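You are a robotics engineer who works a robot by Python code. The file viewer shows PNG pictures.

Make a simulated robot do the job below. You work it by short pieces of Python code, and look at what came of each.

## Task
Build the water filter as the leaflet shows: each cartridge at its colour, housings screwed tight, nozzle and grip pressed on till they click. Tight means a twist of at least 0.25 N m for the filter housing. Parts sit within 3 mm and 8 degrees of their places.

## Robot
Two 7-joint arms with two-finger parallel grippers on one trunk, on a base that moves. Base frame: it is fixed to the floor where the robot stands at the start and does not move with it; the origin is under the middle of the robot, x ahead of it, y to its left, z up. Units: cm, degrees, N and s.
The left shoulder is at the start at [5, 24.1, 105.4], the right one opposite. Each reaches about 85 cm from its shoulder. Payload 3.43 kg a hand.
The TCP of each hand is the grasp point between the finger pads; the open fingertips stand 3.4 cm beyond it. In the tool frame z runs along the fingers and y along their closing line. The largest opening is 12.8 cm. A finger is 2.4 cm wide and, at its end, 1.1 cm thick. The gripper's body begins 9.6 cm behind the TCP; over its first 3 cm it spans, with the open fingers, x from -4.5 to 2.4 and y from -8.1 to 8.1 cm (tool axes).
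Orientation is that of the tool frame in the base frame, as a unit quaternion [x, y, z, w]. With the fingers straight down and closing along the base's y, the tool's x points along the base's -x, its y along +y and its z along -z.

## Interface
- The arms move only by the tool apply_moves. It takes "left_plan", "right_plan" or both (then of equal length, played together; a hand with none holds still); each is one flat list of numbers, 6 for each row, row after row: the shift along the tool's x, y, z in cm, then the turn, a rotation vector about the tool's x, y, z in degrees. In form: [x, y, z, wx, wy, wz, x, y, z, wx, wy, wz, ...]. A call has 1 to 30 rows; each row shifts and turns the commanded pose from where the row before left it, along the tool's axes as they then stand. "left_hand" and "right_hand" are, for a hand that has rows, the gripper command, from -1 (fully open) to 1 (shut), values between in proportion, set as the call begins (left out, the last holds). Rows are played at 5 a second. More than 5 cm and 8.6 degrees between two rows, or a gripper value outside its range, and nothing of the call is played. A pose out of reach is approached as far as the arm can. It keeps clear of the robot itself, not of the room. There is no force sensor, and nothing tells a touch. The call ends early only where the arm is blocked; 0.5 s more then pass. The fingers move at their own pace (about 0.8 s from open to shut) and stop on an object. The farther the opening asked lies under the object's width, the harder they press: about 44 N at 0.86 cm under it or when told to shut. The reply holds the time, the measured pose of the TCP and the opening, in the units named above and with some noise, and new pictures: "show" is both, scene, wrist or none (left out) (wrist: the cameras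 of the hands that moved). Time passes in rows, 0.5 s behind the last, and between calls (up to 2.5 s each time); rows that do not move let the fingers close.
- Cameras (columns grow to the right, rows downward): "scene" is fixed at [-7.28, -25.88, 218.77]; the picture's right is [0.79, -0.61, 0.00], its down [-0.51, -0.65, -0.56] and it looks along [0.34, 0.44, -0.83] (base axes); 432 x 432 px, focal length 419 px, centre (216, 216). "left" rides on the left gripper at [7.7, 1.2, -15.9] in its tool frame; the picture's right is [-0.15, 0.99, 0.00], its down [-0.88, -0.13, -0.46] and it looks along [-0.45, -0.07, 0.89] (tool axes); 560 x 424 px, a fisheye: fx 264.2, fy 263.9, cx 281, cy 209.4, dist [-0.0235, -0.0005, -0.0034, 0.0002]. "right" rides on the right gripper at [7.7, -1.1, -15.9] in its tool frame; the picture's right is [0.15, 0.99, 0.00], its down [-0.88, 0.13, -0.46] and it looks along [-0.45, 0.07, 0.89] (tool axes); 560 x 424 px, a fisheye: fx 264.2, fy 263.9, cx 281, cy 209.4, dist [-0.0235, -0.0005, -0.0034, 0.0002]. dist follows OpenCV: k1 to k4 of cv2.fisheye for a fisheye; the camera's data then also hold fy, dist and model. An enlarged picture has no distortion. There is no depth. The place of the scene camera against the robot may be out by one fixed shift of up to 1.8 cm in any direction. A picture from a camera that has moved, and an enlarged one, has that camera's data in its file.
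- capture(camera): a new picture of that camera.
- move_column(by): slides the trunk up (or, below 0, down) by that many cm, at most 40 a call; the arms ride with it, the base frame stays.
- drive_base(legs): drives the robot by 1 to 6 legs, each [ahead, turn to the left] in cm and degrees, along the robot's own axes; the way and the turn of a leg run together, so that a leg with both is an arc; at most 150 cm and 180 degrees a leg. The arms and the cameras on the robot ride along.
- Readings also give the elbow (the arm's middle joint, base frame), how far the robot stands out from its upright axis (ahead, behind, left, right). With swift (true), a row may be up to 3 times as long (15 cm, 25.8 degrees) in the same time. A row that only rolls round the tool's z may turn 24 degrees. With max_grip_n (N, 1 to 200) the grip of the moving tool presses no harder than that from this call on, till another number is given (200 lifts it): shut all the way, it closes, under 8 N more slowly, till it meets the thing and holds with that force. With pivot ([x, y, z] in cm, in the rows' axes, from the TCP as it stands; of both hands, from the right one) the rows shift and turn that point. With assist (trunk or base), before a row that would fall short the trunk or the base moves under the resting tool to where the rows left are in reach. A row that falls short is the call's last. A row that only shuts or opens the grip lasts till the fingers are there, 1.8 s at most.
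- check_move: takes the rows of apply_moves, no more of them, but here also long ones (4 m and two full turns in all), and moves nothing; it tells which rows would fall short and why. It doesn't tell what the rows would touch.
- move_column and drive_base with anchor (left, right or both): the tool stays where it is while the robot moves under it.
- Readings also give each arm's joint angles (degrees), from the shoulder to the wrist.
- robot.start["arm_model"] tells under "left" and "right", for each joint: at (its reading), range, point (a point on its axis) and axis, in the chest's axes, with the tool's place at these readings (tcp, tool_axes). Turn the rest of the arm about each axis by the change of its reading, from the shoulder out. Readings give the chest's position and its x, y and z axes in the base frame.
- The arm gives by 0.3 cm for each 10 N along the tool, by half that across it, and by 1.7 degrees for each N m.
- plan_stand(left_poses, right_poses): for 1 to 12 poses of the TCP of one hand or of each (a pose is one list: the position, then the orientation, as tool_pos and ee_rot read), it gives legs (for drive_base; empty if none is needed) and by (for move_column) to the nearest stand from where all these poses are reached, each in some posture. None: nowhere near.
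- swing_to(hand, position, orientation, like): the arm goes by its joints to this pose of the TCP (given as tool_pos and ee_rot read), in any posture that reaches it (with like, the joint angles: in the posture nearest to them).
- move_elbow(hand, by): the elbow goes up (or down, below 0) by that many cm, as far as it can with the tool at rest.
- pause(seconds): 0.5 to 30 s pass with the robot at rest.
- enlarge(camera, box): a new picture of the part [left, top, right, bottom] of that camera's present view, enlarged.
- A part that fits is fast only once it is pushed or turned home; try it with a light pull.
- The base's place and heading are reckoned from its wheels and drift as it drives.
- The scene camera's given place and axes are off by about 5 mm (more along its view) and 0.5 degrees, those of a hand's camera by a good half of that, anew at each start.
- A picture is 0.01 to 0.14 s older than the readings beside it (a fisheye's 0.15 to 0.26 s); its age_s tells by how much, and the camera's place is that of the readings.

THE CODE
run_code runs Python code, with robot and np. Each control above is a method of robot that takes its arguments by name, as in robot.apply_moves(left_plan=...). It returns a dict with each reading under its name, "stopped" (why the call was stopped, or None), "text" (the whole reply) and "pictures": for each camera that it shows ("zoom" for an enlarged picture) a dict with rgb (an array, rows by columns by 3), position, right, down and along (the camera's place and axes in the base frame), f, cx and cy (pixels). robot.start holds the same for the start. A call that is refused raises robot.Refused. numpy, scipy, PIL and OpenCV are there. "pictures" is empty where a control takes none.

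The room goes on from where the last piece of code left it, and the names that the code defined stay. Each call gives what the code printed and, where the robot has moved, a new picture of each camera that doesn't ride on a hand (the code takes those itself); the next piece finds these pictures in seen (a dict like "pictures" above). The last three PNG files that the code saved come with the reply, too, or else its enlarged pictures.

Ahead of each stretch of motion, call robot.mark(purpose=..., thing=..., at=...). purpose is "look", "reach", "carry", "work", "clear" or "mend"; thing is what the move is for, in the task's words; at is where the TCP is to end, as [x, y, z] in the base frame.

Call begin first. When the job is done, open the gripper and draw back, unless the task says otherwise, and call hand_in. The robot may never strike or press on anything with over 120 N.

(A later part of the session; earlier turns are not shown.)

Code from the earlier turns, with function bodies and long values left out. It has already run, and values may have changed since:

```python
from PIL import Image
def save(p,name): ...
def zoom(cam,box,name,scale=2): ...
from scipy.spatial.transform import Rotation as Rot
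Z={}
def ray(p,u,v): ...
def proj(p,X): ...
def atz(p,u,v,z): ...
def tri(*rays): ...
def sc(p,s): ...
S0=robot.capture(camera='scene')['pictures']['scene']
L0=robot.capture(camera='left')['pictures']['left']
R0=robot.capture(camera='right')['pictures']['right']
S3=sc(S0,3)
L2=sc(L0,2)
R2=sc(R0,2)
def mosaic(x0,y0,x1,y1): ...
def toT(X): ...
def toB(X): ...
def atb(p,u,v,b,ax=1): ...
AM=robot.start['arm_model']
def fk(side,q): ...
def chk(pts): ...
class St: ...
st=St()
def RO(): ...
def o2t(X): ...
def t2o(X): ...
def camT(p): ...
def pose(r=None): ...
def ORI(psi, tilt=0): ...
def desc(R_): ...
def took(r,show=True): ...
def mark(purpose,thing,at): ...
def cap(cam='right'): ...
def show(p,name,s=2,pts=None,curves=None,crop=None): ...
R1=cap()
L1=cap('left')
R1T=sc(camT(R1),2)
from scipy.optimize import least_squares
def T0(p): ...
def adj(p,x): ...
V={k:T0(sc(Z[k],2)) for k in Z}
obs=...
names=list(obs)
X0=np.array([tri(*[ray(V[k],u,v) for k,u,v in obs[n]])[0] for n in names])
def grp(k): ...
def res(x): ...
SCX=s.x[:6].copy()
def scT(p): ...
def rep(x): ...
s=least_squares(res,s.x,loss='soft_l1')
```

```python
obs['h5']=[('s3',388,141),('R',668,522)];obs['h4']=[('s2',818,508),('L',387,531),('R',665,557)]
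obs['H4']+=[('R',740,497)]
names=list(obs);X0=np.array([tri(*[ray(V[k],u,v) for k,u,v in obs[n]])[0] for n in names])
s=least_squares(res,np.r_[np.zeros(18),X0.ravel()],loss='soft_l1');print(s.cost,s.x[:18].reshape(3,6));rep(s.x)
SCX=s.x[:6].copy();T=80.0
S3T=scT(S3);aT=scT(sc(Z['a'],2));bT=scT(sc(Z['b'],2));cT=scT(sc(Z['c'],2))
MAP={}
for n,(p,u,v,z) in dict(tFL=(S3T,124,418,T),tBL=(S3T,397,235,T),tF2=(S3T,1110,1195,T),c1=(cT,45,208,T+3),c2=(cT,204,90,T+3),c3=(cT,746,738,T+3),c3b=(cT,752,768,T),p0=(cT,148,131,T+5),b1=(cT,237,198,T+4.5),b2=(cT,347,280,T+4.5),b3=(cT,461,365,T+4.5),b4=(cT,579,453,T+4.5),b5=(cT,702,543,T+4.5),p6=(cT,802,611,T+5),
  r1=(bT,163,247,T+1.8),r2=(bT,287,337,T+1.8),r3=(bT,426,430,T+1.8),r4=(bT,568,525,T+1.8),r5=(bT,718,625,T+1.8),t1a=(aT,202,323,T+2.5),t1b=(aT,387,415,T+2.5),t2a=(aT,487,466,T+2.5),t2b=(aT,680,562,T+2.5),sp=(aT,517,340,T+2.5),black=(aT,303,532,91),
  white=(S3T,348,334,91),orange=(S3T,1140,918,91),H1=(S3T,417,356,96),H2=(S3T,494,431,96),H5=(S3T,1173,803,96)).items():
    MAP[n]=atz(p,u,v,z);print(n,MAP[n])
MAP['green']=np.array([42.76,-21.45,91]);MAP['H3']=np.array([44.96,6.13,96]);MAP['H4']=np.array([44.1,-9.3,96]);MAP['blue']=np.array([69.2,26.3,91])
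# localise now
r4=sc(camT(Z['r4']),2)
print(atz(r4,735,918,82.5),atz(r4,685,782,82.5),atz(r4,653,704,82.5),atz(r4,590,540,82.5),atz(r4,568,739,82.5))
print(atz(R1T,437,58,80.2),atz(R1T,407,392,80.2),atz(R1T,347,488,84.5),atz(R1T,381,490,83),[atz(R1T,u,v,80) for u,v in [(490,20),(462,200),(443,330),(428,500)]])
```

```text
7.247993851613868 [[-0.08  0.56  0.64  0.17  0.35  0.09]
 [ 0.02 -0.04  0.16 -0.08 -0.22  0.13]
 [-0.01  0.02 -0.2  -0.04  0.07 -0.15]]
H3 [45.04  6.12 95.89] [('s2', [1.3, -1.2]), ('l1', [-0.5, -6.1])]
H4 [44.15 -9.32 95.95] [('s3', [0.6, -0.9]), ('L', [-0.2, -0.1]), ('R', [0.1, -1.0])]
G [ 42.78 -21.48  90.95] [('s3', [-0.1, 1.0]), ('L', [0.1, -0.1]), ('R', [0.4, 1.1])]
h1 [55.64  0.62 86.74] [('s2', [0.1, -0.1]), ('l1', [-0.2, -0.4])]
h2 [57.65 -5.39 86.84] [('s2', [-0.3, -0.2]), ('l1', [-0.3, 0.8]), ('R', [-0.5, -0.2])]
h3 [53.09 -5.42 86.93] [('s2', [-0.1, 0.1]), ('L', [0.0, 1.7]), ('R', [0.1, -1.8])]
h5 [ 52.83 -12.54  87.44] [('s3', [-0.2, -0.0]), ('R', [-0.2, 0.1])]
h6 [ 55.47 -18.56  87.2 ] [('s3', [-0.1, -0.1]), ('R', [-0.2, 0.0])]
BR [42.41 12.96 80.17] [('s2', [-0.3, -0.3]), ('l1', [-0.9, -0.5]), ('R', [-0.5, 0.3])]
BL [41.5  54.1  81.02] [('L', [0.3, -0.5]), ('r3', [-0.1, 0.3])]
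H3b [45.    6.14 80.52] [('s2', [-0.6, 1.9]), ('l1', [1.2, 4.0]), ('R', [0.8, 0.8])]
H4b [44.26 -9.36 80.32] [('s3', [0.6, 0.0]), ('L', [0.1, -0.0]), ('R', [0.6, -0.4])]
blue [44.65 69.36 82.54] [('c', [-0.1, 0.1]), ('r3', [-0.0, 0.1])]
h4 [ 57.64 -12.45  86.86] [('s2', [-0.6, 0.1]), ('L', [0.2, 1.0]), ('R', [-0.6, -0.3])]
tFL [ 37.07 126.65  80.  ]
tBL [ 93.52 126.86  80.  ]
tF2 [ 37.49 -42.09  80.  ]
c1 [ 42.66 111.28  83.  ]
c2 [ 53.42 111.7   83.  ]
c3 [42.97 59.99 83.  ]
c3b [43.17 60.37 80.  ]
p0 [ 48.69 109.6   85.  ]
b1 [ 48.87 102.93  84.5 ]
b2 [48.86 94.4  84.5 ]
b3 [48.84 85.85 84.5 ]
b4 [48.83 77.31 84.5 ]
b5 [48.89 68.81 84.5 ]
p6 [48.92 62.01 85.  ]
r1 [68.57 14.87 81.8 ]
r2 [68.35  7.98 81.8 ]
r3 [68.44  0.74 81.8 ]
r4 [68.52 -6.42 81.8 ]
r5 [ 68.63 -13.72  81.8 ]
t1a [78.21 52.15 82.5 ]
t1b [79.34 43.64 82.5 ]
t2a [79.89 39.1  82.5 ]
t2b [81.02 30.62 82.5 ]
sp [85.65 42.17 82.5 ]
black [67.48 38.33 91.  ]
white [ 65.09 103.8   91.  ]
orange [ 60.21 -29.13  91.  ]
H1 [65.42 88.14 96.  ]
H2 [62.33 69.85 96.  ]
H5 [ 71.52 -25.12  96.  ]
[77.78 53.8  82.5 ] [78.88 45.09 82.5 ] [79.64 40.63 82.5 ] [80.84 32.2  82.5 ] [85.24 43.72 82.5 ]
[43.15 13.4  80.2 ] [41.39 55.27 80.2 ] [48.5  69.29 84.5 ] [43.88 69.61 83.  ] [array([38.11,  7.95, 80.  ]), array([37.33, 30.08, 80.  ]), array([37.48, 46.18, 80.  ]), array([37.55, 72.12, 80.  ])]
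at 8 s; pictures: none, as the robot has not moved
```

```python
def getpt(R_,ref):
    m=R_.as_matrix();y=m[:,1];psi=np.degrees(np.arctan2(y[1],y[0]))+90
    psi=ref+(psi-ref+180)%360-180
    x0=np.array([np.cos(np.radians(psi)),np.sin(np.radians(psi)),0]);tilt=np.degrees(np.arctan2(m[:,2]@x0,-m[2,2]))
    return psi,tilt
st.psi=272.;st.cmd=None
def cur():
    if st.cmd is not None: return st.cmd
    return pose()
def plan(wps,v=4.2,vend=0.8,vstart=1.5,acc=1.2,blend=6,slow=None,w=8.2):
    """wps: list of [a,b,z,psi,tilt]; returns poses per row"""
    p0,R0_=cur();psi,tilt=getpt(R0_,st.psi)
    W=[np.r_[p0,psi,tilt]]
    for q in wps:
        q=list(q);W.append(np.r_[q,W[-1][len(q):]])
    E=ORI(psi,tilt).inv()*R0_    # residual, faded out
    D=[W[0]]
    def seg(a,b,n=60): return [a+(b-a)*t for t in np.linspace(0,1,n)[1:]]
    for i in range(1,len(W)-1):
        l0=np.linalg.norm((W[i]-W[i-1])[:3]);l1=np.linalg.norm((W[i+1]-W[i])[:3]);bl=blend[i-1] if hasattr(blend,'__len__') else blend
        A=W[i]+(W[i-1]-W[i])*min(0.5,bl/max(l0,1e-6));B=W[i]+(W[i+1]-W[i])*min(0.5,bl/max(l1,1e-6))
        D+=seg(D[-1],A);D+=[(1-t)**2*A+2*t*(1-t)*W[i]+t*t*B for t in np.linspace(0,1,40)[1:]]
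    D+=seg(D[-1],W[-1]);D=np.array(D);d=np.diff(D,axis=0)
    ds=np.maximum(np.linalg.norm(d[:,:3],axis=1),np.linalg.norm(d[:,3:],axis=1)*v/w)+1e-9;s=np.r_[0,np.cumsum(ds)];L=s[-1]
    ss=np.linspace(0,L,2000);vv=np.minimum(v,np.minimum(np.sqrt(vstart**2+2*acc*ss),np.sqrt(vend**2+2*acc*np.maximum(L-ss-(slow or 0),0))))
    tt=np.r_[0,np.cumsum(np.diff(ss)/vv[1:])];n=max(1,int(np.ceil(tt[-1]-0.02)))
    sk=np.interp(np.arange(1,n+1)*tt[-1]/n,tt,ss)
    Q=np.stack([np.interp(sk,s,D[:,j]) for j in range(5)],1)
    return [(q[:3],ORI(q[3],q[4])*Rot.from_rotvec(E.as_rotvec()*max(0,1-(k+1)/min(n,4))),q[3]) for k,q in enumerate(Q)]
def rows_of(P,start=None):
    p,R_=start or cur();rows=[]
    for q,Rq,_ in P:
        rows+=list(R_.inv().apply(q-p))+list(np.degrees((R_.inv()*Rq).as_rotvec()));p,R_=q,Rq
    return [round(float(x),4) for x in rows]
def gw(w): return float(np.clip(1-2*w/12.8,-1,1))
def play(P,w=None,grip=None,hold=0,quiet=False):
    P=list(P)+[P[-1]]*hold
    for i in range(0,len(P),30):
        Pi=P[i:i+30];kw={}
        if w is not None: kw['right_hand']=gw(w)
        if grip is not None: kw['max_grip_n']=grip
        r=robot.apply_moves(right_plan=rows_of(Pi),**kw);took(r,show=(i+30>=len(P) and not quiet) or bool(r['stopped']))
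        if r['stopped']: print(r['text']);st.cmd=None;st.psi=Pi[-1][2];raise RuntimeError('stopped')
        st.cmd=(Pi[-1][0],Pi[-1][1]);st.psi=Pi[-1][2]
    if not quiet: print('   rows',len(P),'err',pose()[0]-st.cmd[0],np.degrees((pose()[1]*st.cmd[1].inv()).as_rotvec()))
    return r
def check(P):
    k=max(1,int(np.ceil(len(P)/30)));Q=P[k-1::k]
    if Q[-1] is not P[-1]: Q=Q[:29]+[P[-1]]
    print(len(P),'rows:',robot.check_move(right_plan=rows_of(Q))['text'])
def go(wps,w=None,grip=None,hold=0,quiet=False,**k): return play(plan(wps,**k),w,grip,hold,quiet)
print(getpt(pose()[1],272))
P=plan([[66,19,118,100,0],[68.5,15.5,102,90,0]],blend=10);check(P)
check(plan([[66,19,118,100,0],[68.5,15.5,102,90,0],[68.5,14.9,84]],blend=10))
print(np.array([np.r_[p,s_] for p,_,s_ in P]))
```

```text
(np.float64(272.38591049536086), np.float64(0.07097587644636867))
26 rows: right hand would fall short: row 12, 13, 14, 15, 16, 17, 18, 19 (row 12: joint 1, 6 at its end (1 is at the shoulder); short by 1.8 cm and 7.0 degrees; another posture of the arm reaches the last pose; with assist the robot looks for a place from which the rows are in reach)
31 rows: right hand would fall short: row 6, 7, 8, 9, 10, 11, 12, 13, 14, 15, 16 (row 6: joint 1, 6 at its end (1 is at the shoulder); short by 1.3 cm and 5.0 degrees; another posture of the arm reaches the last pose; with assist the robot looks for a place from which the rows are in reach)
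[[ 26.29  32.08 124.78 268.28]
 [ 27.81  31.58 124.53 261.85]
 [ 29.72  30.95 124.2  253.77]
 [ 31.64  30.32 123.87 245.61]
 [ 33.56  29.69 123.54 237.46]
 [ 35.49  29.05 123.21 229.3 ]
 [ 37.41  28.42 122.88 221.15]
 [ 39.34  27.78 122.56 213.  ]
 [ 41.26  27.15 122.23 204.84]
 [ 43.18  26.52 121.9  196.69]
 [ 45.11  25.88 121.57 188.53]
 [ 47.03  25.25 121.24 180.38]
 [ 48.96  24.61 120.91 172.23]
 [ 50.88  23.98 120.58 164.07]
 [ 52.8   23.35 120.25 155.92]
 [ 54.73  22.71 119.93 147.76]
 [ 56.65  22.08 119.6  139.61]
 [ 58.58  21.43 119.17 131.46]
 [ 60.51  20.74 118.53 123.3 ]
 [ 62.43  19.99 117.55 115.15]
 [ 64.37  19.15 116.02 106.99]
 [ 66.29  18.09 113.24  98.95]
 [ 67.35  17.11 109.34  94.59]
 [ 67.91  16.32 105.75  92.35]
 [ 68.3   15.79 103.3   90.82]
 [ 68.5   15.5  102.    90.  ]]
at 8 s; pictures: scene
```

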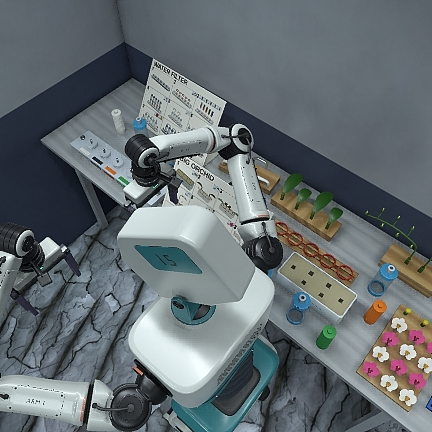

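```python
def axes0(side):
    m=AM[side];Rr=np.eye(3);out=[]
    for i in range(7):
        a=np.array(m['axis'][i]);a=a/np.linalg.norm(a);out.append(Rr@a);Rr=Rr@Rot.from_rotvec(a*np.radians(-m['at'][i])).as_matrix()
    return np.array(out)
print(axes0('right'))
SH=np.array([5,-24.12,0.]);RT0=np.diag([-1.,1,-1])
def chestT(r=None):
    r=r or st.r;return o2t(r['chest position']),RO()@np.array(r['chest axes']).T
print(chestT())
```

```text
[[ 0. -1.  0.]
 [-1.  0. -0.]
 [ 0. -0. -1.]
 [-0. -1.  0.]
 [ 0. -0. -1.]
 [-0. -1. -0.]
 [ 0. -0. -1.]]
(array([ 12.03,  -2.33, 121.24]), array([[-0.04, -1.  ,  0.  ],
       [ 1.  , -0.04,  0.  ],
       [-0.  ,  0.  ,  1.  ]]))
at 8 s; pictures: none, as the robot has not moved
```

```python
LIM=np.array(AM['right']['range'])
U=np.array([2,0,-31.]);F=np.array([-2,0,-30.])
def ik(p,R_,ch=None,phis=np.arange(-180,180,3.)):
    c,Rc=ch or chestT();pc=Rc.T@(np.array(p)-c);Rt=Rc.T@R_.as_matrix();Wv=pc-23.6*Rt[:,2]-SH;d=np.linalg.norm(Wv)
    qs=np.linspace(2,144,1421);dd=np.linalg.norm(U+Rot.from_euler('y',-qs[:,None],degrees=True).apply(F),axis=1)
    i0=np.argmax(dd)
    if d>dd.max() or d<dd[-1]: return []
    q4=np.interp(-d,-dd[i0:],qs[i0:]);R4=Rot.from_euler('y',-q4,degrees=True);w0=U+R4.apply(F);n0=w0/d
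    e0=U-(U@n0)*n0;e0/=np.linalg.norm(e0);B0=np.stack([n0,e0,np.cross(n0,e0)],1)
    n=Wv/d;dn=np.array([0,0,-1.]);dn=dn-(dn@n)*n;dn/=np.linalg.norm(dn);sd=np.cross(n,dn);out=[]
    for ph in phis:
        e=np.cos(np.radians(ph))*dn+np.sin(np.radians(ph))*sd
        Rs=np.stack([n,e,np.cross(n,e)],1)@B0.T
        a=-Rot.from_matrix(Rs).as_euler('YXZ',degrees=True)
        Rw=(Rs@R4.as_matrix()).T@Rt@RT0.T
        b=-Rot.from_matrix(Rw).as_euler('ZYZ',degrees=True)
        wr=lambda x:(np.array(x)+180)%360-180
        b=wr([b[0]+180,-b[1],b[2]+180]) if b[1]<0 else b
        for aa in (a,wr([a[0]+180,180-a[1],a[2]+180])):
            q=np.r_[aa,q4,b];mg=np.minimum(q-LIM[:,0],LIM[:,1]-q)
            if mg.min()>0: out.append((ph,q,c+Rc@(SH+Rs@U),mg.min()))
    return out
def swivel(r=None):
    r=r or st.r;_,_,pts=fk('right',r['right_joint angles']);n=pts[5]-SH;n/=np.linalg.norm(n);dn=np.array([0,0,-1.]);dn-=(dn@n)*n;dn/=np.linalg.norm(dn);e=pts[3]-SH
    return np.degrees(np.arctan2(e@np.cross(n,dn),e@dn))
print(swivel())
import warnings;warnings.filterwarnings('ignore')
def rng(p,psi,tilt=0,ch=None):
    o=ik(p,ORI(psi,tilt),ch)
    if not o: print(p,psi,'none');return
    ph=[x[0] for x in o];segs=[];s0=ph[0]
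    for a_,b_ in zip(ph,ph[1:]+[999]):
        if b_-a_>3.1: segs.append((int(s0),int(a_)));s0=b_
    b=max(o,key=lambda x:x[3]);print(p,psi,tilt,segs,'best',b[0],np.round(b[1]),'elbow',np.round(b[2]),round(b[3]))
rng([25.3,32.4,124.95],272)
for p,psi in [([35,34,118],240),([45,32,114],200),([57,28,114],150),([66,22,112],110),([68.5,15.5,102],90),([68.5,15,84],90),([44,28,106],90),([44,30,112],90),([49,30,86],90),([49,40,86],90),([68.5,25,84],90),([68.5,25,105],90),([85.6,20,90],90)]: rng(p,psi)
```

```text
-87.52534937023344
[25.3, 32.4, 124.95] 272 0 [(-147, -90)] best -120.0 [ 150.   35. -111.  103.  -41.   96. -118.] elbow [ 51.  18. 144.] 19
[35, 34, 118] 240 0 [(-138, -81)] best -108.0 [ 149.   52. -121.  114.  -52.   94.  -94.] elbow [ 59.  16. 138.] 21
[45, 32, 114] 200 0 [(-141, -78), (150, 156)] best -111.0 [ -2. 121.  19. 120. -55.  87. -73.] elbow [ 62.   7. 138.] 24
[57, 28, 114] 150 0 [(-138, -78), (78, 171)] best -108.0 [ 29. 123. -19. 115. -58.  90. -46.] elbow [ 62.  -2. 137.] 24
[66, 22, 112] 110 0 [(-135, -75), (75, 174)] best 105.0 [ 115.    2.   79.  111.   63.   90. -132.] elbow [ 38.  32. 134.] 25
[68.5, 15.5, 102] 90 0 [(-150, -66), (66, 177)] best 96.0 [  99.   14.   85.  118.   81.   88. -130.] elbow [ 44.  33. 126.] 26
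[68.5, 15, 84] 90 0 [(-180, -39), (39, 177)] best 84.0 [  73.   14.  109.  113.  111.   83. -129.] elbow [ 44.  32. 112.] 31
[44, 28, 106] 90 0 [(-144, -72), (150, 153)] best -135.0 [  4. 138.  -5. 135. -52.  59.  33.] elbow [ 57.   5. 144.] 9
[44, 30, 112] 90 0 [(-141, -75), (153, 153)] best -120.0 [  5. 128.   9. 126. -52.  78.  36.] elbow [ 60.   5. 141.] 18
[49, 30, 86] 90 0 [(-165, -48), (120, 147)] best -144.0 [-38. 127.  -7. 125. -91.  33.  49.] elbow [ 60.  18. 135.] 19
[49, 40, 86] 90 0 [(-159, -42), (42, 51), (117, 144)] best -102.0 [  85.   72. -106.  105.  -97.   71.   37.] elbow [ 64.  16. 120.] 39
[68.5, 25, 84] 90 0 [(-180, -36), (36, 177)] best -126.0 [ 35. 105. -74. 103. -84.  50.  -0.] elbow [ 66.   2. 127.] 41
[68.5, 25, 105] 90 0 [(-180, -174), (-156, -69), (69, 177)] best 141.0 [137.  10. 108. 107.  46.  59. -94.] elbow [ 42.  25. 143.] 33
[85.6, 20, 90] 90 0 [(-180, -18), (18, 177)] best -117.0 [ 62. 106. -90.  68. -72.  68. -39.] elbow [ 67.  -1. 124.] 41
at 8 s; pictures: none, as the robot has not moved
```

```python
def CH(a0,b0,h=90,z=121.3): return np.array([a0,b0,z]),Rot.from_euler('z',h,degrees=True).as_matrix()
def at(p,psi,tilt,ch,ph):
    for x in ik(p,ORI(psi,tilt),ch,[ph]): print(p,psi,tilt,'ph',ph,np.round(x[1]),'elbow',np.round(x[2]),round(x[3]))
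for x in (35,40,45):
    print('--- x',x)
    for p in ([44,x,106],[44,x,112],[49,x,88],[49,x,110],[68.5,x,84],[68.5,x,104],[66,x,112],[80,x,112],[80,x,87]): at(p,90,0,CH(12,0),-88)
for x in (20,25,30,35):
    for p in ([85.6,x,112],[85.6,x,90],[80,x,87]): at(p,90,0,CH(12,0),-88)
```

```text
--- x 35
[44, 35, 106] 90 0 ph -88 [112.  75. -97. 124. -77.  98.  50.] elbow [ 65.  15. 125.] 17
[44, 35, 112] 90 0 ph -88 [ 127.   71. -103.  120.  -69.  103.   49.] elbow [ 65.  15. 128.] 12
[44, 35, 112] 90 0 ph -88 [-53. 109.  77. 120. -69. 103.  49.] elbow [ 65.  15. 128.] 12
[49, 35, 88] 90 0 ph -88 [  33.   78.  -47.  120. -106.   84.   39.] elbow [ 66.  11. 115.] 24
[49, 35, 110] 90 0 ph -88 [ 139.   78. -120.  118.  -73.  102.   39.] elbow [ 66.  11. 127.] 13
[49, 35, 110] 90 0 ph -88 [-41. 102.  60. 118. -73. 102.  39.] elbow [ 66.  11. 127.] 13
[68.5, 35, 84] 90 0 ph -88 [ -10.   76.   -0.   89. -104.   79.   -1.] elbow [ 66.   6. 114.] 36
[68.5, 35, 104] 90 0 ph -88 [ 38.  95. -31.  94. -85.  97.   1.] elbow [ 67.   5. 124.] 18
[66, 35, 112] 90 0 ph -88 [  9. 102.   5.  94. -77. 104.   5.] elbow [ 66.   6. 128.] 11
[80, 35, 112] 90 0 ph -88 [-20. 103.  30.  59. -84. 104. -25.] elbow [ 66.   9. 128.] 11
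[80, 35, 87] 90 0 ph -88 [ 16.  79. -20.  63. -98.  81. -23.] elbow [ 66.   9. 115.] 34
--- x 40
[44, 40, 106] 90 0 ph -88 [105.  68. -92. 113. -80.  99.  46.] elbow [ 64.  18. 125.] 16
[44, 40, 112] 90 0 ph -88 [117.  65. -96. 109. -73. 104.  46.] elbow [ 63.  18. 128.] 11
[44, 40, 112] 90 0 ph -88 [-63. 115.  84. 109. -73. 104.  46.] elbow [ 63.  18. 128.] 3
[49, 40, 88] 90 0 ph -88 [  55.   72.  -67.  109. -103.   84.   36.] elbow [ 65.  15. 115.] 31
[49, 40, 110] 90 0 ph -88 [ 121.   71. -104.  108.  -76.  102.   37.] elbow [ 65.  15. 127.] 13
[49, 40, 110] 90 0 ph -88 [-59. 109.  76. 108. -76. 102.  37.] elbow [ 65.  15. 127.] 7
[68.5, 40, 84] 90 0 ph -88 [  27.   75.  -37.   79. -102.   79.   -2.] elbow [ 66.  11. 114.] 36
[68.5, 40, 104] 90 0 ph -88 [ 126.   83. -119.   84.  -86.   97.    0.] elbow [ 67.  10. 124.] 18
[68.5, 40, 104] 90 0 ph -88 [-54.  97.  61.  84. -86.  97.   0.] elbow [ 67.  10. 124.] 12
[66, 40, 112] 90 0 ph -88 [ 148.   76. -134.   83.  -80.  104.    4.] elbow [ 66.  11. 128.] 11
[66, 40, 112] 90 0 ph -88 [-32. 104.  46.  83. -80. 104.   4.] elbow [ 66.  11. 128.] 11
[80, 40, 112] 90 0 ph -88 [ 129.   70. -120.   45.  -86.  104.  -28.] elbow [ 65.  15. 128.] 11
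[80, 40, 112] 90 0 ph -88 [-51. 110.  60.  45. -86. 104. -28.] elbow [ 65.  15. 128.] 11
[80, 40, 87] 90 0 ph -88 [ 52.  72. -56.  49. -96.  81. -26.] elbow [ 65.  14. 115.] 34
--- x 45
[44, 45, 106] 90 0 ph -88 [102.  61. -91. 102. -82.  99.  42.] elbow [ 62.  22. 125.] 16
[44, 45, 112] 90 0 ph -88 [112.  58. -93.  98. -76. 104.  41.] elbow [ 61.  22. 128.] 11
[49, 45, 88] 90 0 ph -88 [  66.   65.  -76.   98. -101.   83.   32.] elbow [ 63.  19. 116.] 32
[49, 45, 110] 90 0 ph -88 [112.  64. -97.  96. -79. 102.  33.] elbow [ 63.  19. 127.] 13
[68.5, 45, 84] 90 0 ph -88 [  51.   68.  -60.   66. -100.   79.   -5.] elbow [ 64.  16. 114.] 36
[68.5, 45, 104] 90 0 ph -88 [ 106.   74. -100.   71.  -87.   97.   -2.] elbow [ 65.  15. 124.] 18
[66, 45, 112] 90 0 ph -88 [ 125.   69. -112.   71.  -82.  104.    1.] elbow [ 64.  16. 128.] 11
[66, 45, 112] 90 0 ph -88 [-55. 111.  68.  71. -82. 104.   1.] elbow [ 64.  16. 128.] 11
[80, 45, 112] 90 0 ph -88 [ 112.   52. -104.   12.  -90.  104.  -41.] elbow [ 59.  24. 129.] 10
[80, 45, 87] 90 0 ph -88 [ 69.  59. -73.  26. -94.  81. -34.] elbow [ 62.  22. 116.] 24
[85.6, 20, 112] 90 0 ph -88 [ 52. 110. -44.  65. -83. 104. -39.] elbow [ 66.  -1. 128.] 11
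[85.6, 20, 90] 90 0 ph -88 [-65.  70.  63.  70. -97.  84. -37.] elbow [ 66.  -3. 117.] 1
[85.6, 20, 90] 90 0 ph -88 [ 115.  110. -117.   70.  -97.   84.  -37.] elbow [ 66.  -3. 117.] 30
[80, 20, 87] 90 0 ph -88 [ -64.   64.   59.   85. -100.   82.  -27.] elbow [ 65.  -5. 115.] 2
[80, 20, 87] 90 0 ph -88 [ 116.  116. -121.   85. -100.   82.  -27.] elbow [ 65.  -5. 115.] 26
[85.6, 25, 112] 90 0 ph -88 [ 30. 104. -22.  58. -84. 104. -37.] elbow [ 66.   3. 128.] 11
[85.6, 25, 90] 90 0 ph -88 [-50.  77.  48.  64. -96.  84. -35.] elbow [ 67.   2. 117.] 16
[85.6, 25, 90] 90 0 ph -88 [ 130.  103. -132.   64.  -96.   84.  -35.] elbow [ 67.   2. 117.] 15
[80, 25, 87] 90 0 ph -88 [ -54.   71.   49.   80. -100.   82.  -24.] elbow [ 66.  -1. 115.] 12
[80, 25, 87] 90 0 ph -88 [ 126.  109. -131.   80. -100.   82.  -24.] elbow [ 66.  -1. 115.] 16
[85.6, 30, 112] 90 0 ph -88 [-11. 103.  19.  49. -86. 104. -38.] elbow [ 66.   8. 128.] 11
[85.6, 30, 90] 90 0 ph -88 [ -3.  82.   1.  55. -95.  84. -35.] elbow [ 67.   7. 117.] 31
[80, 30, 87] 90 0 ph -88 [-31.  77.  26.  72. -99.  82. -23.] elbow [ 67.   4. 115.] 33
[85.6, 35, 112] 90 0 ph -88 [ 132.   71. -125.   33.  -88.  104.  -41.] elbow [ 65.  14. 128.] 11
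[85.6, 35, 112] 90 0 ph -88 [-48. 109.  55.  33. -88. 104. -41.] elbow [ 65.  14. 128.] 11
[85.6, 35, 90] 90 0 ph -88 [ 53.  77. -54.  42. -95.  84. -37.] elbow [ 66.  12. 117.] 31
[80, 35, 87] 90 0 ph -88 [ 16.  79. -20.  63. -98.  81. -23.] elbow [ 66.   9. 115.] 34
at 8 s; pictures: none, as the robot has not moved
```

```python
for ph in (-105,-120):
  for x in (40,45):
    print('--- x',x)
    for p in ([44,x,106],[44,x,112],[49,x,88],[49,x,110],[68.5,x,84],[68.5,x,104],[66,x,112]): at(p,90,0,CH(12,0),ph)
for x in (40,43,46):
    y=x-2.3
    for wps in ([[50,y-2,114,170,0],[66,y,112,105],[68.5,y,100,90],[68.5,y,84]],[[50,y-2,114,170,0],[66,y,112,105],[68.5,y,100,90],[68.5,y,84],[68.5,y,104],[66,y,112],[44,y+3,112],[49,y+3,88]]):
        check(plan(wps,blend=8))
```

```text
--- x 40
[44, 40, 106] 90 0 ph -105 [ 137.   62. -131.  113.  -71.   85.   43.] elbow [ 63.  17. 132.] 16
[44, 40, 106] 90 0 ph -105 [-43. 118.  49. 113. -71.  85.  43.] elbow [ 63.  17. 132.] 23
[44, 40, 112] 90 0 ph -105 [ 144.   59. -131.  109.  -64.   91.   40.] elbow [ 62.  16. 134.] 16
[44, 40, 112] 90 0 ph -105 [-36. 121.  49. 109. -64.  91.  40.] elbow [ 62.  16. 134.] 24
[49, 40, 88] 90 0 ph -105 [  99.   71. -119.  109.  -94.   70.   38.] elbow [ 65.  17. 122.] 28
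[49, 40, 110] 90 0 ph -105 [ 151.   64. -142.  108.  -67.   89.   32.] elbow [ 63.  14. 133.] 5
[49, 40, 110] 90 0 ph -105 [-29. 116.  38. 108. -67.  89.  32.] elbow [ 63.  14. 133.] 26
[68.5, 40, 84] 90 0 ph -105 [ 71.  80. -93.  79. -89.  68.  -1.] elbow [ 66.  12. 119.] 47
[68.5, 40, 104] 90 0 ph -105 [-21. 107.  15.  84. -74.  86.  -2.] elbow [ 66.  10. 129.] 29
[66, 40, 112] 90 0 ph -105 [-14. 113.  16.  83. -67.  93.   0.] elbow [ 64.  10. 133.] 22
--- x 45
[44, 45, 106] 90 0 ph -105 [ 126.   57. -122.  102.  -72.   86.   39.] elbow [ 61.  20. 131.] 25
[44, 45, 106] 90 0 ph -105 [-54. 123.  58. 102. -72.  86.  39.] elbow [ 61.  20. 131.] 12
[44, 45, 112] 90 0 ph -105 [ 134.   54. -123.   98.  -66.   92.   36.] elbow [ 60.  20. 134.] 23
[44, 45, 112] 90 0 ph -105 [-46. 126.  57.  98. -66.  92.  36.] elbow [ 60.  20. 134.] 20
[49, 45, 88] 90 0 ph -105 [  95.   64. -114.   98.  -91.   70.   34.] elbow [ 63.  20. 122.] 33
[49, 45, 110] 90 0 ph -105 [ 136.   59. -130.   96.  -68.   90.   29.] elbow [ 62.  18. 133.] 17
[49, 45, 110] 90 0 ph -105 [-44. 121.  50.  96. -68.  90.  29.] elbow [ 62.  18. 133.] 22
[68.5, 45, 84] 90 0 ph -105 [ 76.  70. -97.  66. -86.  69.  -4.] elbow [ 65.  17. 118.] 46
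[68.5, 45, 104] 90 0 ph -105 [ 133.   69. -139.   71.  -74.   87.   -4.] elbow [ 65.  15. 129.] 8
[68.5, 45, 104] 90 0 ph -105 [-47. 111.  41.  71. -74.  87.  -4.] elbow [ 65.  15. 129.] 19
[66, 45, 112] 90 0 ph -105 [ 144.   63. -144.   71.  -69.   94.   -2.] elbow [ 63.  15. 133.] 3
[66, 45, 112] 90 0 ph -105 [-36. 117.  36.  71. -69.  94.  -2.] elbow [ 63.  15. 133.] 21
--- x 40
[44, 40, 106] 90 0 ph -120 [-29. 127.  29. 113. -62.  73.  38.] elbow [ 60.  16. 138.] 20
[44, 40, 112] 90 0 ph -120 [-22. 130.  30. 109. -55.  80.  34.] elbow [ 59.  14. 140.] 17
[49, 40, 88] 90 0 ph -120 [-59. 118.  31. 109. -86.  57.  38.] elbow [ 63.  19. 128.] 7
[49, 40, 110] 90 0 ph -120 [-18. 127.  20. 108. -57.  78.  26.] elbow [ 61.  13. 139.] 20
[68.5, 40, 84] 90 0 ph -120 [ 109.   75. -142.   79.  -77.   59.   -2.] elbow [ 66.  14. 123.] 5
[68.5, 40, 104] 90 0 ph -120 [-17. 116.   0.  84. -62.  76.  -6.] elbow [ 64.  11. 134.] 31
[66, 40, 112] 90 0 ph -120 [-11. 123.   2.  83. -56.  84.  -4.] elbow [ 62.  10. 138.] 24
--- x 45
[44, 45, 106] 90 0 ph -120 [ 140.   49. -143.  102.  -62.   75.   34.] elbow [ 59.  20. 137.] 4
[44, 45, 106] 90 0 ph -120 [-40. 131.  37. 102. -62.  75.  34.] elbow [ 59.  20. 137.] 16
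[44, 45, 112] 90 0 ph -120 [ 147.   47. -143.   98.  -56.   82.   31.] elbow [ 58.  19. 139.] 4
[44, 45, 112] 90 0 ph -120 [-33. 133.  37.  98. -56.  82.  31.] elbow [ 58.  19. 139.] 14
[49, 45, 88] 90 0 ph -120 [ 113.   57. -140.   98.  -80.   59.   33.] elbow [ 61.  22. 127.] 7
[49, 45, 110] 90 0 ph -120 [-31. 129.  30.  96. -58.  80.  24.] elbow [ 59.  17. 138.] 18
[68.5, 45, 84] 90 0 ph -120 [  96.   67. -129.   66.  -73.   61.   -6.] elbow [ 64.  19. 122.] 18
[68.5, 45, 104] 90 0 ph -120 [-37. 119.  19.  71. -61.  79.  -7.] elbow [ 63.  16. 133.] 28
[66, 45, 112] 90 0 ph -120 [-28. 125.  18.  71. -57.  86.  -6.] elbow [ 61.  15. 136.] 22
29 rows: every row is in reach
44 rows: every row is in reach
29 rows: every row is in reach
44 rows: every row is in reach
29 rows: every row is in reach
44 rows: every row is in reach
at 8 s; pictures: scene
```

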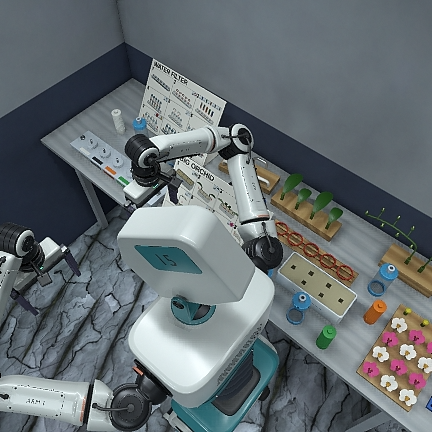

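```python
def drive(legs):
    st.cmd=None;return took(robot.drive_base(legs=[[round(float(a),2),round(float(b),2)] for a,b in legs]))
drive([[-26,-2.3]])
P=plan([[50,10,114,170,0],[66,11,111,105],[68.5,13,100,90]],blend=8);check(P)
```

```text
t 10.4 stop None | tcp [ 27.16   5.71 125.04] psi -90.07 zaxis(deg) [ 0.07 -0.09] w 12.77 | q [119.3, 35.9, -72.7, 103.4, -55.7, 115.3, -100.8] elbow [ 52.87  -0.61 134.77] | base [ 12.03 -28.03] 90.2 chest [ 12.5  -28.48 121.4 ]
25 rows: every row is in reach
at 10 s; pictures: scene
```

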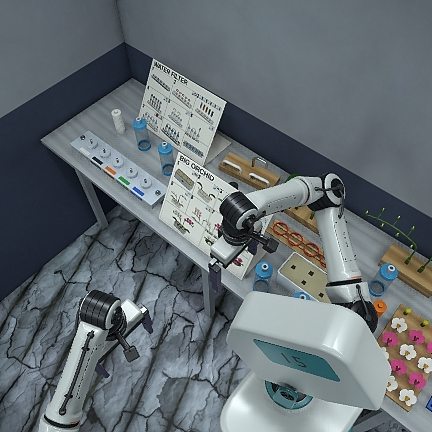

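```python
P=plan([[52,3,116,170,0],[67,7,111,110],[68.5,13,100,90]],blend=8);check(P)
play(P,w=8.0)
zoom('scene',[150,150,270,270],'z1.png')
```

```text
25 rows: every row is in reach
t 15.8 stop None | tcp [ 68.53  13.17 100.  ] psi 89.61 zaxis(deg) [-0.18 -0.15] w 8.05 | q [123.5, 79.5, -125.6, 81.5, -83.8, 88.5, 0.5] elbow [ 66.68 -16.89 124.35] | base [ 12.02 -28.07] 90.2 chest [ 12.28 -28.49 121.07]
   rows 25 err [ 0.03  0.17 -0.  ] [-0.15  0.18 -0.39]
at 16 s; pictures: scene, z1.png
```

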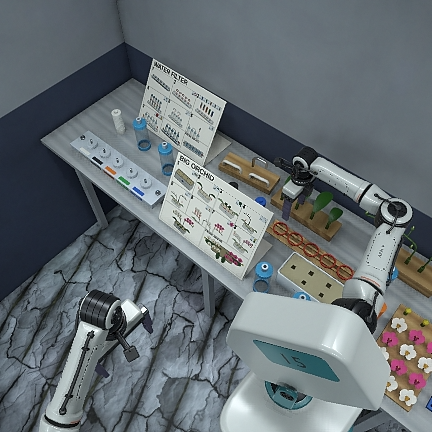

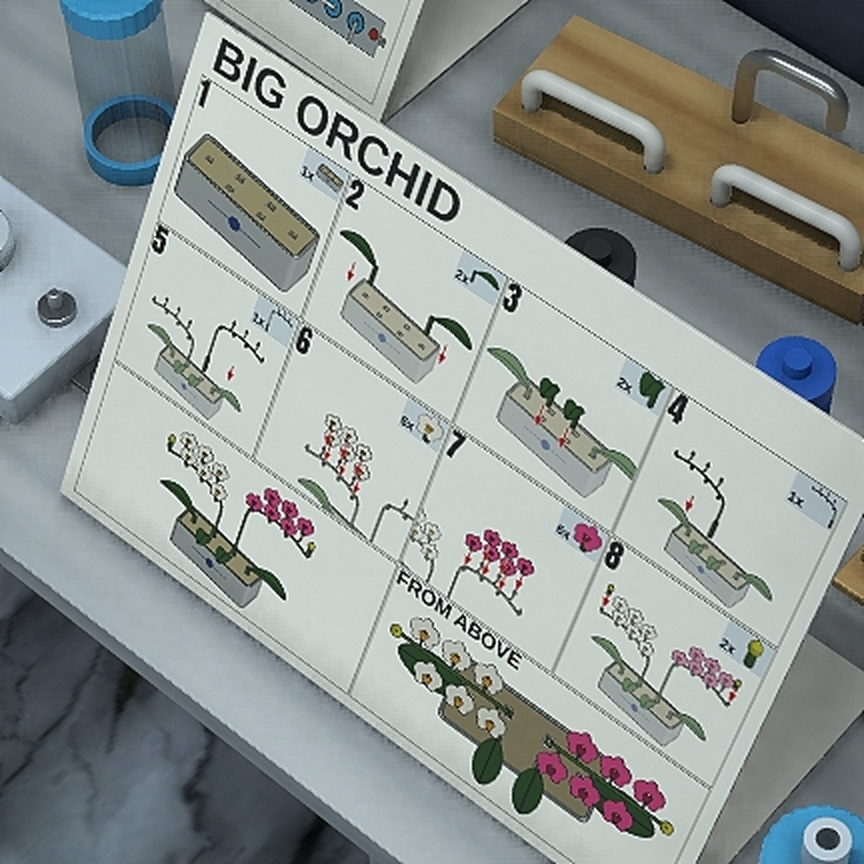

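```python
def circ(c,r,n=72,a0=0,a1=360):
    t=np.radians(np.linspace(a0,a1,n,endpoint=(a1-a0<360)));return np.array(c)+np.stack([r*np.cos(t),r*np.sin(t),0*t],1)
RA=cap();show(camT(RA),'right.png',2,curves=[circ(MAP['r%d'%i],2.95) for i in range(1,6)])
def zat(X,half,base=None,cam='right'):
    b=camT(base or cap(cam));u,v=proj(b,X)
    return robot.enlarge(camera=cam,box=[int(round(u-half)),int(round(v-half)),int(round(u+half)),int(round(v+half))])['pictures']['zoom']
ZA=zat([68.5,10,81.8],70);show(camT(ZA),'z1.png',2)
print({k:v for k,v in ZA.items() if k!='rgb'})
```

```text
{'position': array([ 62.14,  33.56, 115.8 ]), 'right': array([ 0.95,  0.33, -0.  ]), 'down': array([ 0.29, -0.84,  0.46]), 'along': array([ 0.15, -0.43, -0.89]), 'f': 960.4, 'cx': 292.6, 'cy': 453.9, 'age_s': 0.229}
at 16 s; pictures: right.png, z1.png
```

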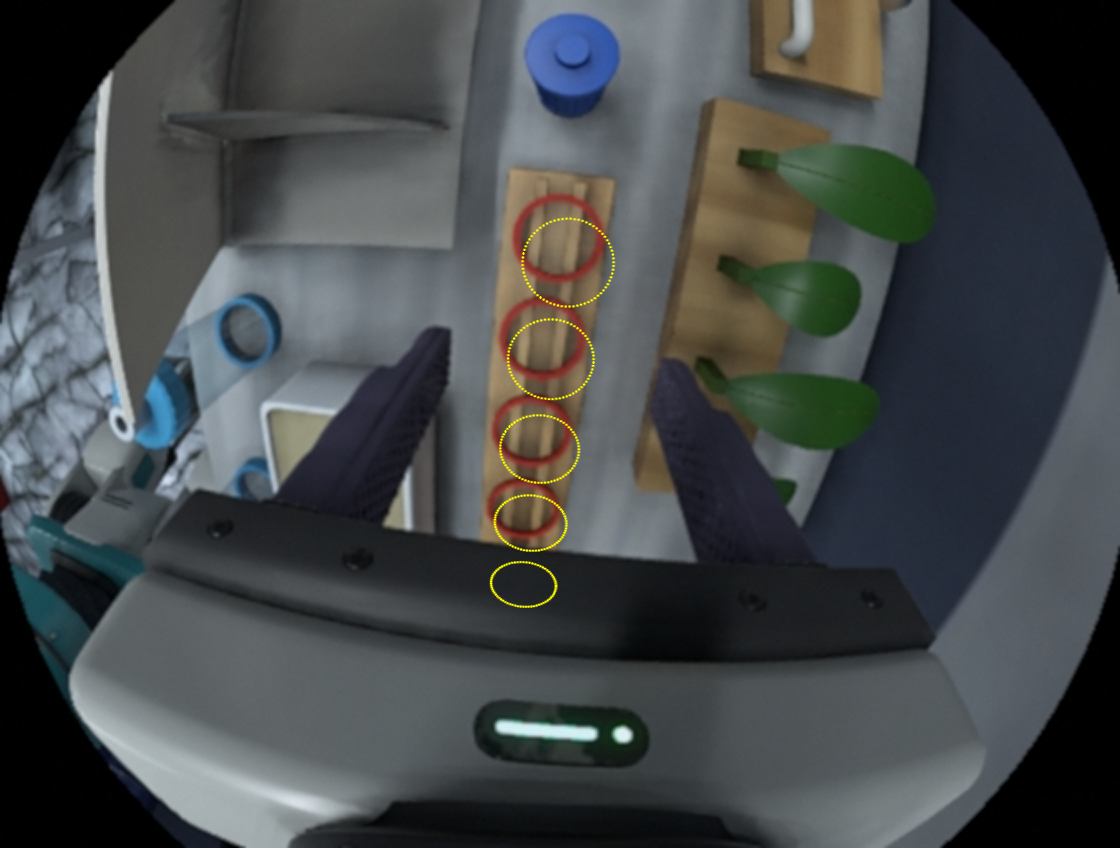

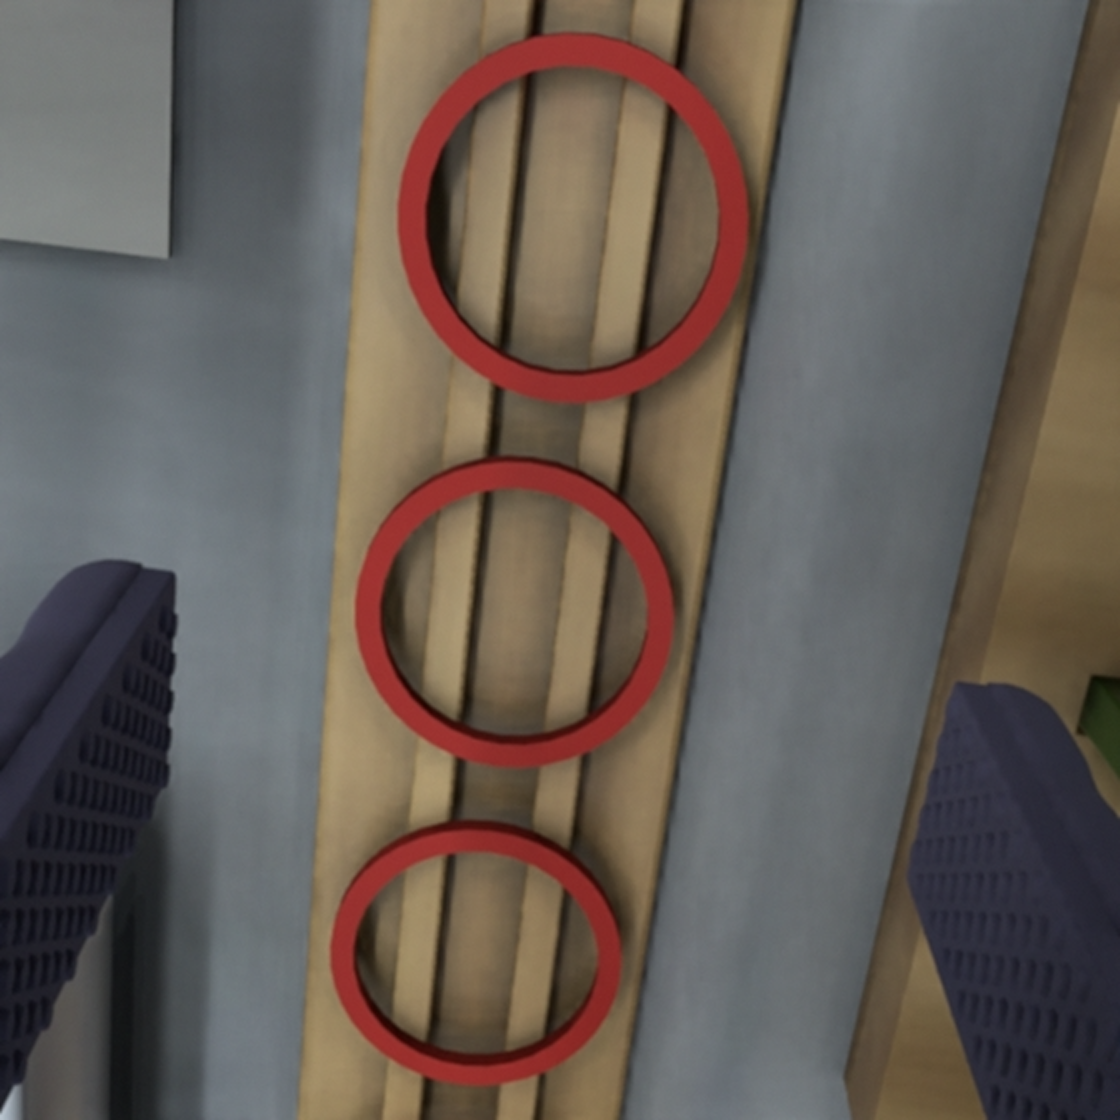

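```python
np.set_printoptions(precision=3)
print(RA['position'],RA['along'],ZA['position'],ZA['along'],ZA['right'])
from scipy import ndimage as ndi
def zavg(X,half,n=3,cam='right',base=None):
    b=camT(base or cap(cam)) if cam!='scene' else scT(S0);u,v=proj(b,X)
    box=[int(round(u-half)),int(round(v-half)),int(round(u+half)),int(round(v+half))]
    if cam=='scene': W,H=432,432
    else: W,H=560,424
    dx=max(0,-box[0])-max(0,box[2]-W);dy=max(0,-box[1])-max(0,box[3]-H);box=[box[0]+dx,box[1]+dy,box[2]+dx,box[3]+dy]
    ps=[robot.enlarge(camera=cam,box=box)['pictures']['zoom'] for _ in range(n)]
    q=dict(ps[0]);q['rgb']=np.mean([p['rgb'] for p in ps],0).round().astype(np.uint8)
    return scT(q) if cam=='scene' else camT(q)
def rays(p,uv):
    uv=np.atleast_2d(uv)
    if p.get('model')=='fisheye': return np.array([ray(p,u,v)[1] for u,v in uv])
    d=np.outer((uv[:,0]-p['cx'])/p['f'],p['right'])+np.outer((uv[:,1]-p['cy'])/p['f'],p['down'])+p['along']
    return d/np.linalg.norm(d,axis=1)[:,None]
def cylres(o,d,c,z0,z1,inner=False):
    A=o[:2]+d[:,:2]*((z0-o[2])/d[:,2])[:,None]-c[:2];B=o[:2]+d[:,:2]*((z1-o[2])/d[:,2])[:,None]-c[:2]
    if inner: return np.maximum(np.linalg.norm(A,axis=1),np.linalg.norm(B,axis=1))
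    e=B-A;t=np.clip(-(A*e).sum(1)/((e*e).sum(1)+1e-12),0,1);return np.linalg.norm(A+e*t[:,None],axis=1)
def feat(p,kind):
    I=p['rgb'].astype(np.float32);R_,G,B=I[...,0],I[...,1],I[...,2]
    if kind=='red': return R_-1.55*G+0.1*B
    if kind=='blue': return B-R_
    if kind=='lum': return I.mean(2)
    if kind=='green': return G-0.5*(R_+B)
    if kind=='orange': return R_-B
    return I
def edges(p,Fm,P0,P1,sign=0,sig=1.0,thr=1.0):
    """search for the strongest step along the 3D segments P0->P1; returns uv, strength"""
    a=np.atleast_2d(proj(p,P0));b=np.atleast_2d(proj(p,P1));out=[];H,W=Fm.shape[:2]
    for k,(u0,u1) in enumerate(zip(a,b)):
        L=np.linalg.norm(u1-u0);n=max(8,int(L*2));t=np.linspace(0,1,n);uv=u0+np.outer(t,u1-u0)
        if uv.min()<2 or uv[:,0].max()>W-2 or uv[:,1].max()>H-2: continue
        nn=np.array([-(u1-u0)[1],(u1-u0)[0]])/max(L,1e-6);stp=L/(n-1)
        ch=[Fm] if Fm.ndim==2 else [Fm[...,i] for i in range(3)];gs=[]
        for C in ch:
            y=np.mean([ndi.map_coordinates(C,[uv[:,1]-0.5+o*nn[1],uv[:,0]-0.5+o*nn[0]],order=1) for o in(-1,0,1)],0)
            gs.append(ndi.gaussian_filter1d(y,sig/stp,order=1,mode='nearest')/stp)
        g=np.linalg.norm(gs,axis=0) if (sign==0 or len(gs)>1) else gs[0]*sign
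        i=int(np.argmax(g))
        if i==0 or i==n-1 or g[i]<thr: continue
        dd=g[i-1]-2*g[i]+g[i+1];x=i+(0.5*(g[i-1]-g[i+1])/dd if dd<0 else 0)
        out.append(np.r_[u0+(u1-u0)*x/(n-1),g[i],k])
    return np.array(out).reshape(-1,4)
def ring_edges(p,c,Ro=2.95,Ri=2.5,w=0.25,n=90):
    Fm=feat(p,'red');c=np.array(c)-[0,0,0.15]
    eo=edges(p,Fm,circ(c,Ro-w*0.8,n),circ(c,Ro+w*1.5,n),-1,thr=3);ei=edges(p,Fm,circ(c,Ri-w*1.5,n),circ(c,Ri+w*0.8,n),1,thr=3)
    return eo[:,:2],ei[:,:2]
def ring_guess(p,c):
    m=(feat(p,'red')>45)&(p['rgb'][...,0]>2*p['rgb'][...,1].astype(int));v,u=np.nonzero(m);d=rays(p,np.c_[u+.5,v+.5]);o=p['position']
    X=o+d*((c[2]-0.1-o[2])/d[:,2])[:,None];best=None
    H,xe,ye=np.histogram2d(X[:,0],X[:,1],bins=[np.arange(c[0]-7,c[0]+7,.1),np.arange(c[1]-7,c[1]+7,.1)])
    g=np.arange(-32,33)*.1;K=(np.abs(np.hypot(*np.meshgrid(g,g))-2.72)<0.25).astype(float);Cc=ndi.correlate((H>0).astype(float),K,mode='constant')
    xx,yy=np.meshgrid(xe[:-1]+.05,ye[:-1]+.05,indexing='ij');Cc[np.hypot(xx-c[0],yy-c[1])>3.3]=0
    i,j=np.unravel_index(np.argmax(Cc),Cc.shape);return np.array([xx[i,j],yy[i,j],c[2]])
def fit_ring(views,c,free=(0,1),x0=None,pr=True):
    x=np.array(x0 if x0 is not None else [0,0,0,RING[0],RING[1],RING[2]],float);x[:3]=c;free=list(free)
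    for it in range(3):
        E=[(p,)+tuple(rays(p,e) for e in ring_edges(p,x[:3],x[3],x[4],0.25 if it==0 else 0.15)) for p in views]
        def f(y):
            x[free]=y;return np.concatenate([np.r_[cylres(p['position'],do,x,x[2]-x[5],x[2])-x[3],cylres(p['position'],di,x,x[2]-x[5],x[2],True)-x[4]] for p,do,di in E])
        s=least_squares(f,x[free].copy(),loss='cauchy',f_scale=0.02);r=f(s.x)
    if pr: print('ring',x,'n',len(r),'mad',np.median(np.abs(r)).round(4))
    return x.copy()
RING=[2.95,2.5,0.35]
ZA=zavg([68.5,10.5,81.8],72);VA=ZA
for i in (1,2,3):
    g=ring_guess(VA,MAP['r%d'%i]);x=fit_ring([VA],g,(0,1,3,4,5))
SB=scT(Z['b'])
for i in (2,3,4,5):
    g=ring_guess(SB,MAP['r%d'%i]);x=fit_ring([SB],g,(0,1,3,4,5))
```

```text
[ 62.14  33.56 115.8 ] [ 0.146 -0.434 -0.889] [ 62.14  33.56 115.8 ] [ 0.146 -0.434 -0.889] [ 0.945  0.326 -0.004]
ring [67.752 16.359 81.8    2.945  2.475  0.345] n 180 mad 0.0032
ring [67.616  9.332 81.8    2.938  2.477  0.419] n 180 mad 0.0042
ring [67.722  2.069 81.8    2.935  2.478  0.436] n 180 mad 0.0051
ring [68.403  7.995 81.8    2.945  2.446  0.304] n 180 mad 0.0057
ring [68.483  0.766 81.8    2.945  2.448  0.312] n 180 mad 0.006
ring [68.559 -6.471 81.8    2.947  2.444  0.307] n 180 mad 0.0054
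ring [ 68.631 -13.709  81.8     2.95    2.441   0.301] n 180 mad 0.0052
at 16 s; pictures: 068_zoom.png, 069_zoom.png, 070_zoom.png
```

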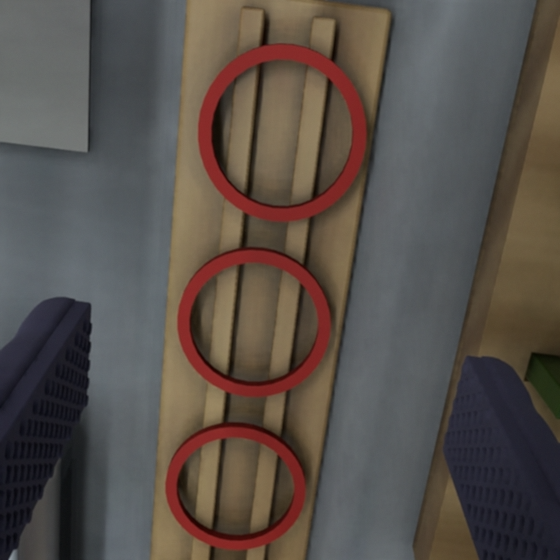

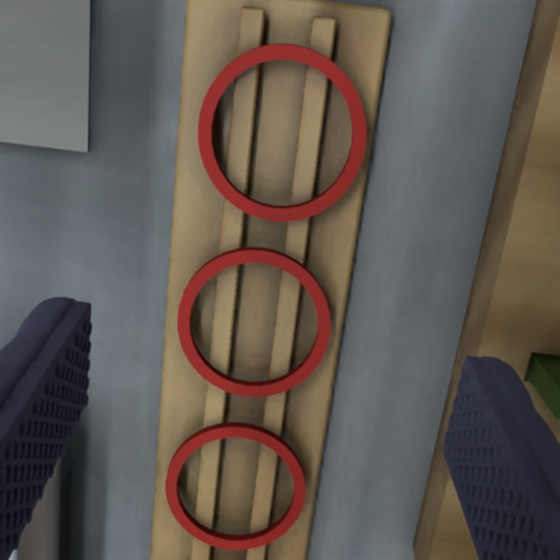

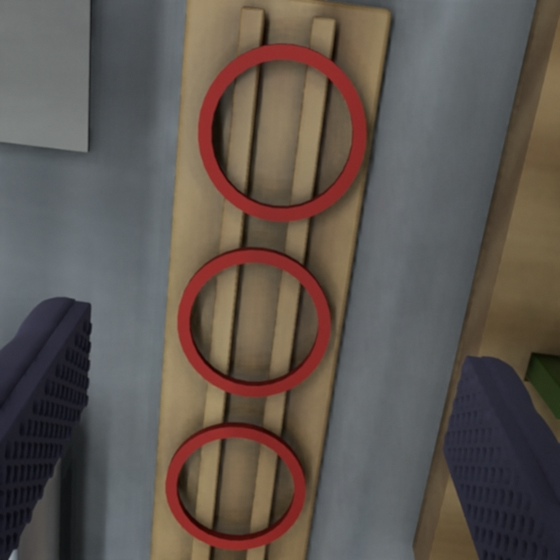

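```python
RING=[2.945,2.465,0.33]
def tool2T(x):
    p,R_=pose();return p+R_.apply(x)
p,R_=pose();c=camT(RA)
print('cam in tool',R_.inv().apply(c['position']-p),[R_.inv().apply(c[k]) for k in('right','down','along')])
w=st.r['right_gripper_width'];ims=[];FV=[]
for sg in(-1,1):
    v=zavg(tool2T([0,sg*(w/2+0.3),2.6]),30,base=RA);FV.append(v)
    ims.append(show(v,None,1,pts=[tool2T([x,sg*w/2,z]) for x in(-1.2,0,1.2) for z in (3.4,2.4,1.4)]))
Image.fromarray(np.hstack(ims)).resize((1680,840),Image.LANCZOS).save('z1.png')
```

```text
cam in tool [  7.748  -1.191 -15.816] [array([0.145, 0.989, 0.   ]), array([-0.88 ,  0.129, -0.456]), array([-0.451,  0.066,  0.89 ])]
at 16 s; pictures: z1.png
```

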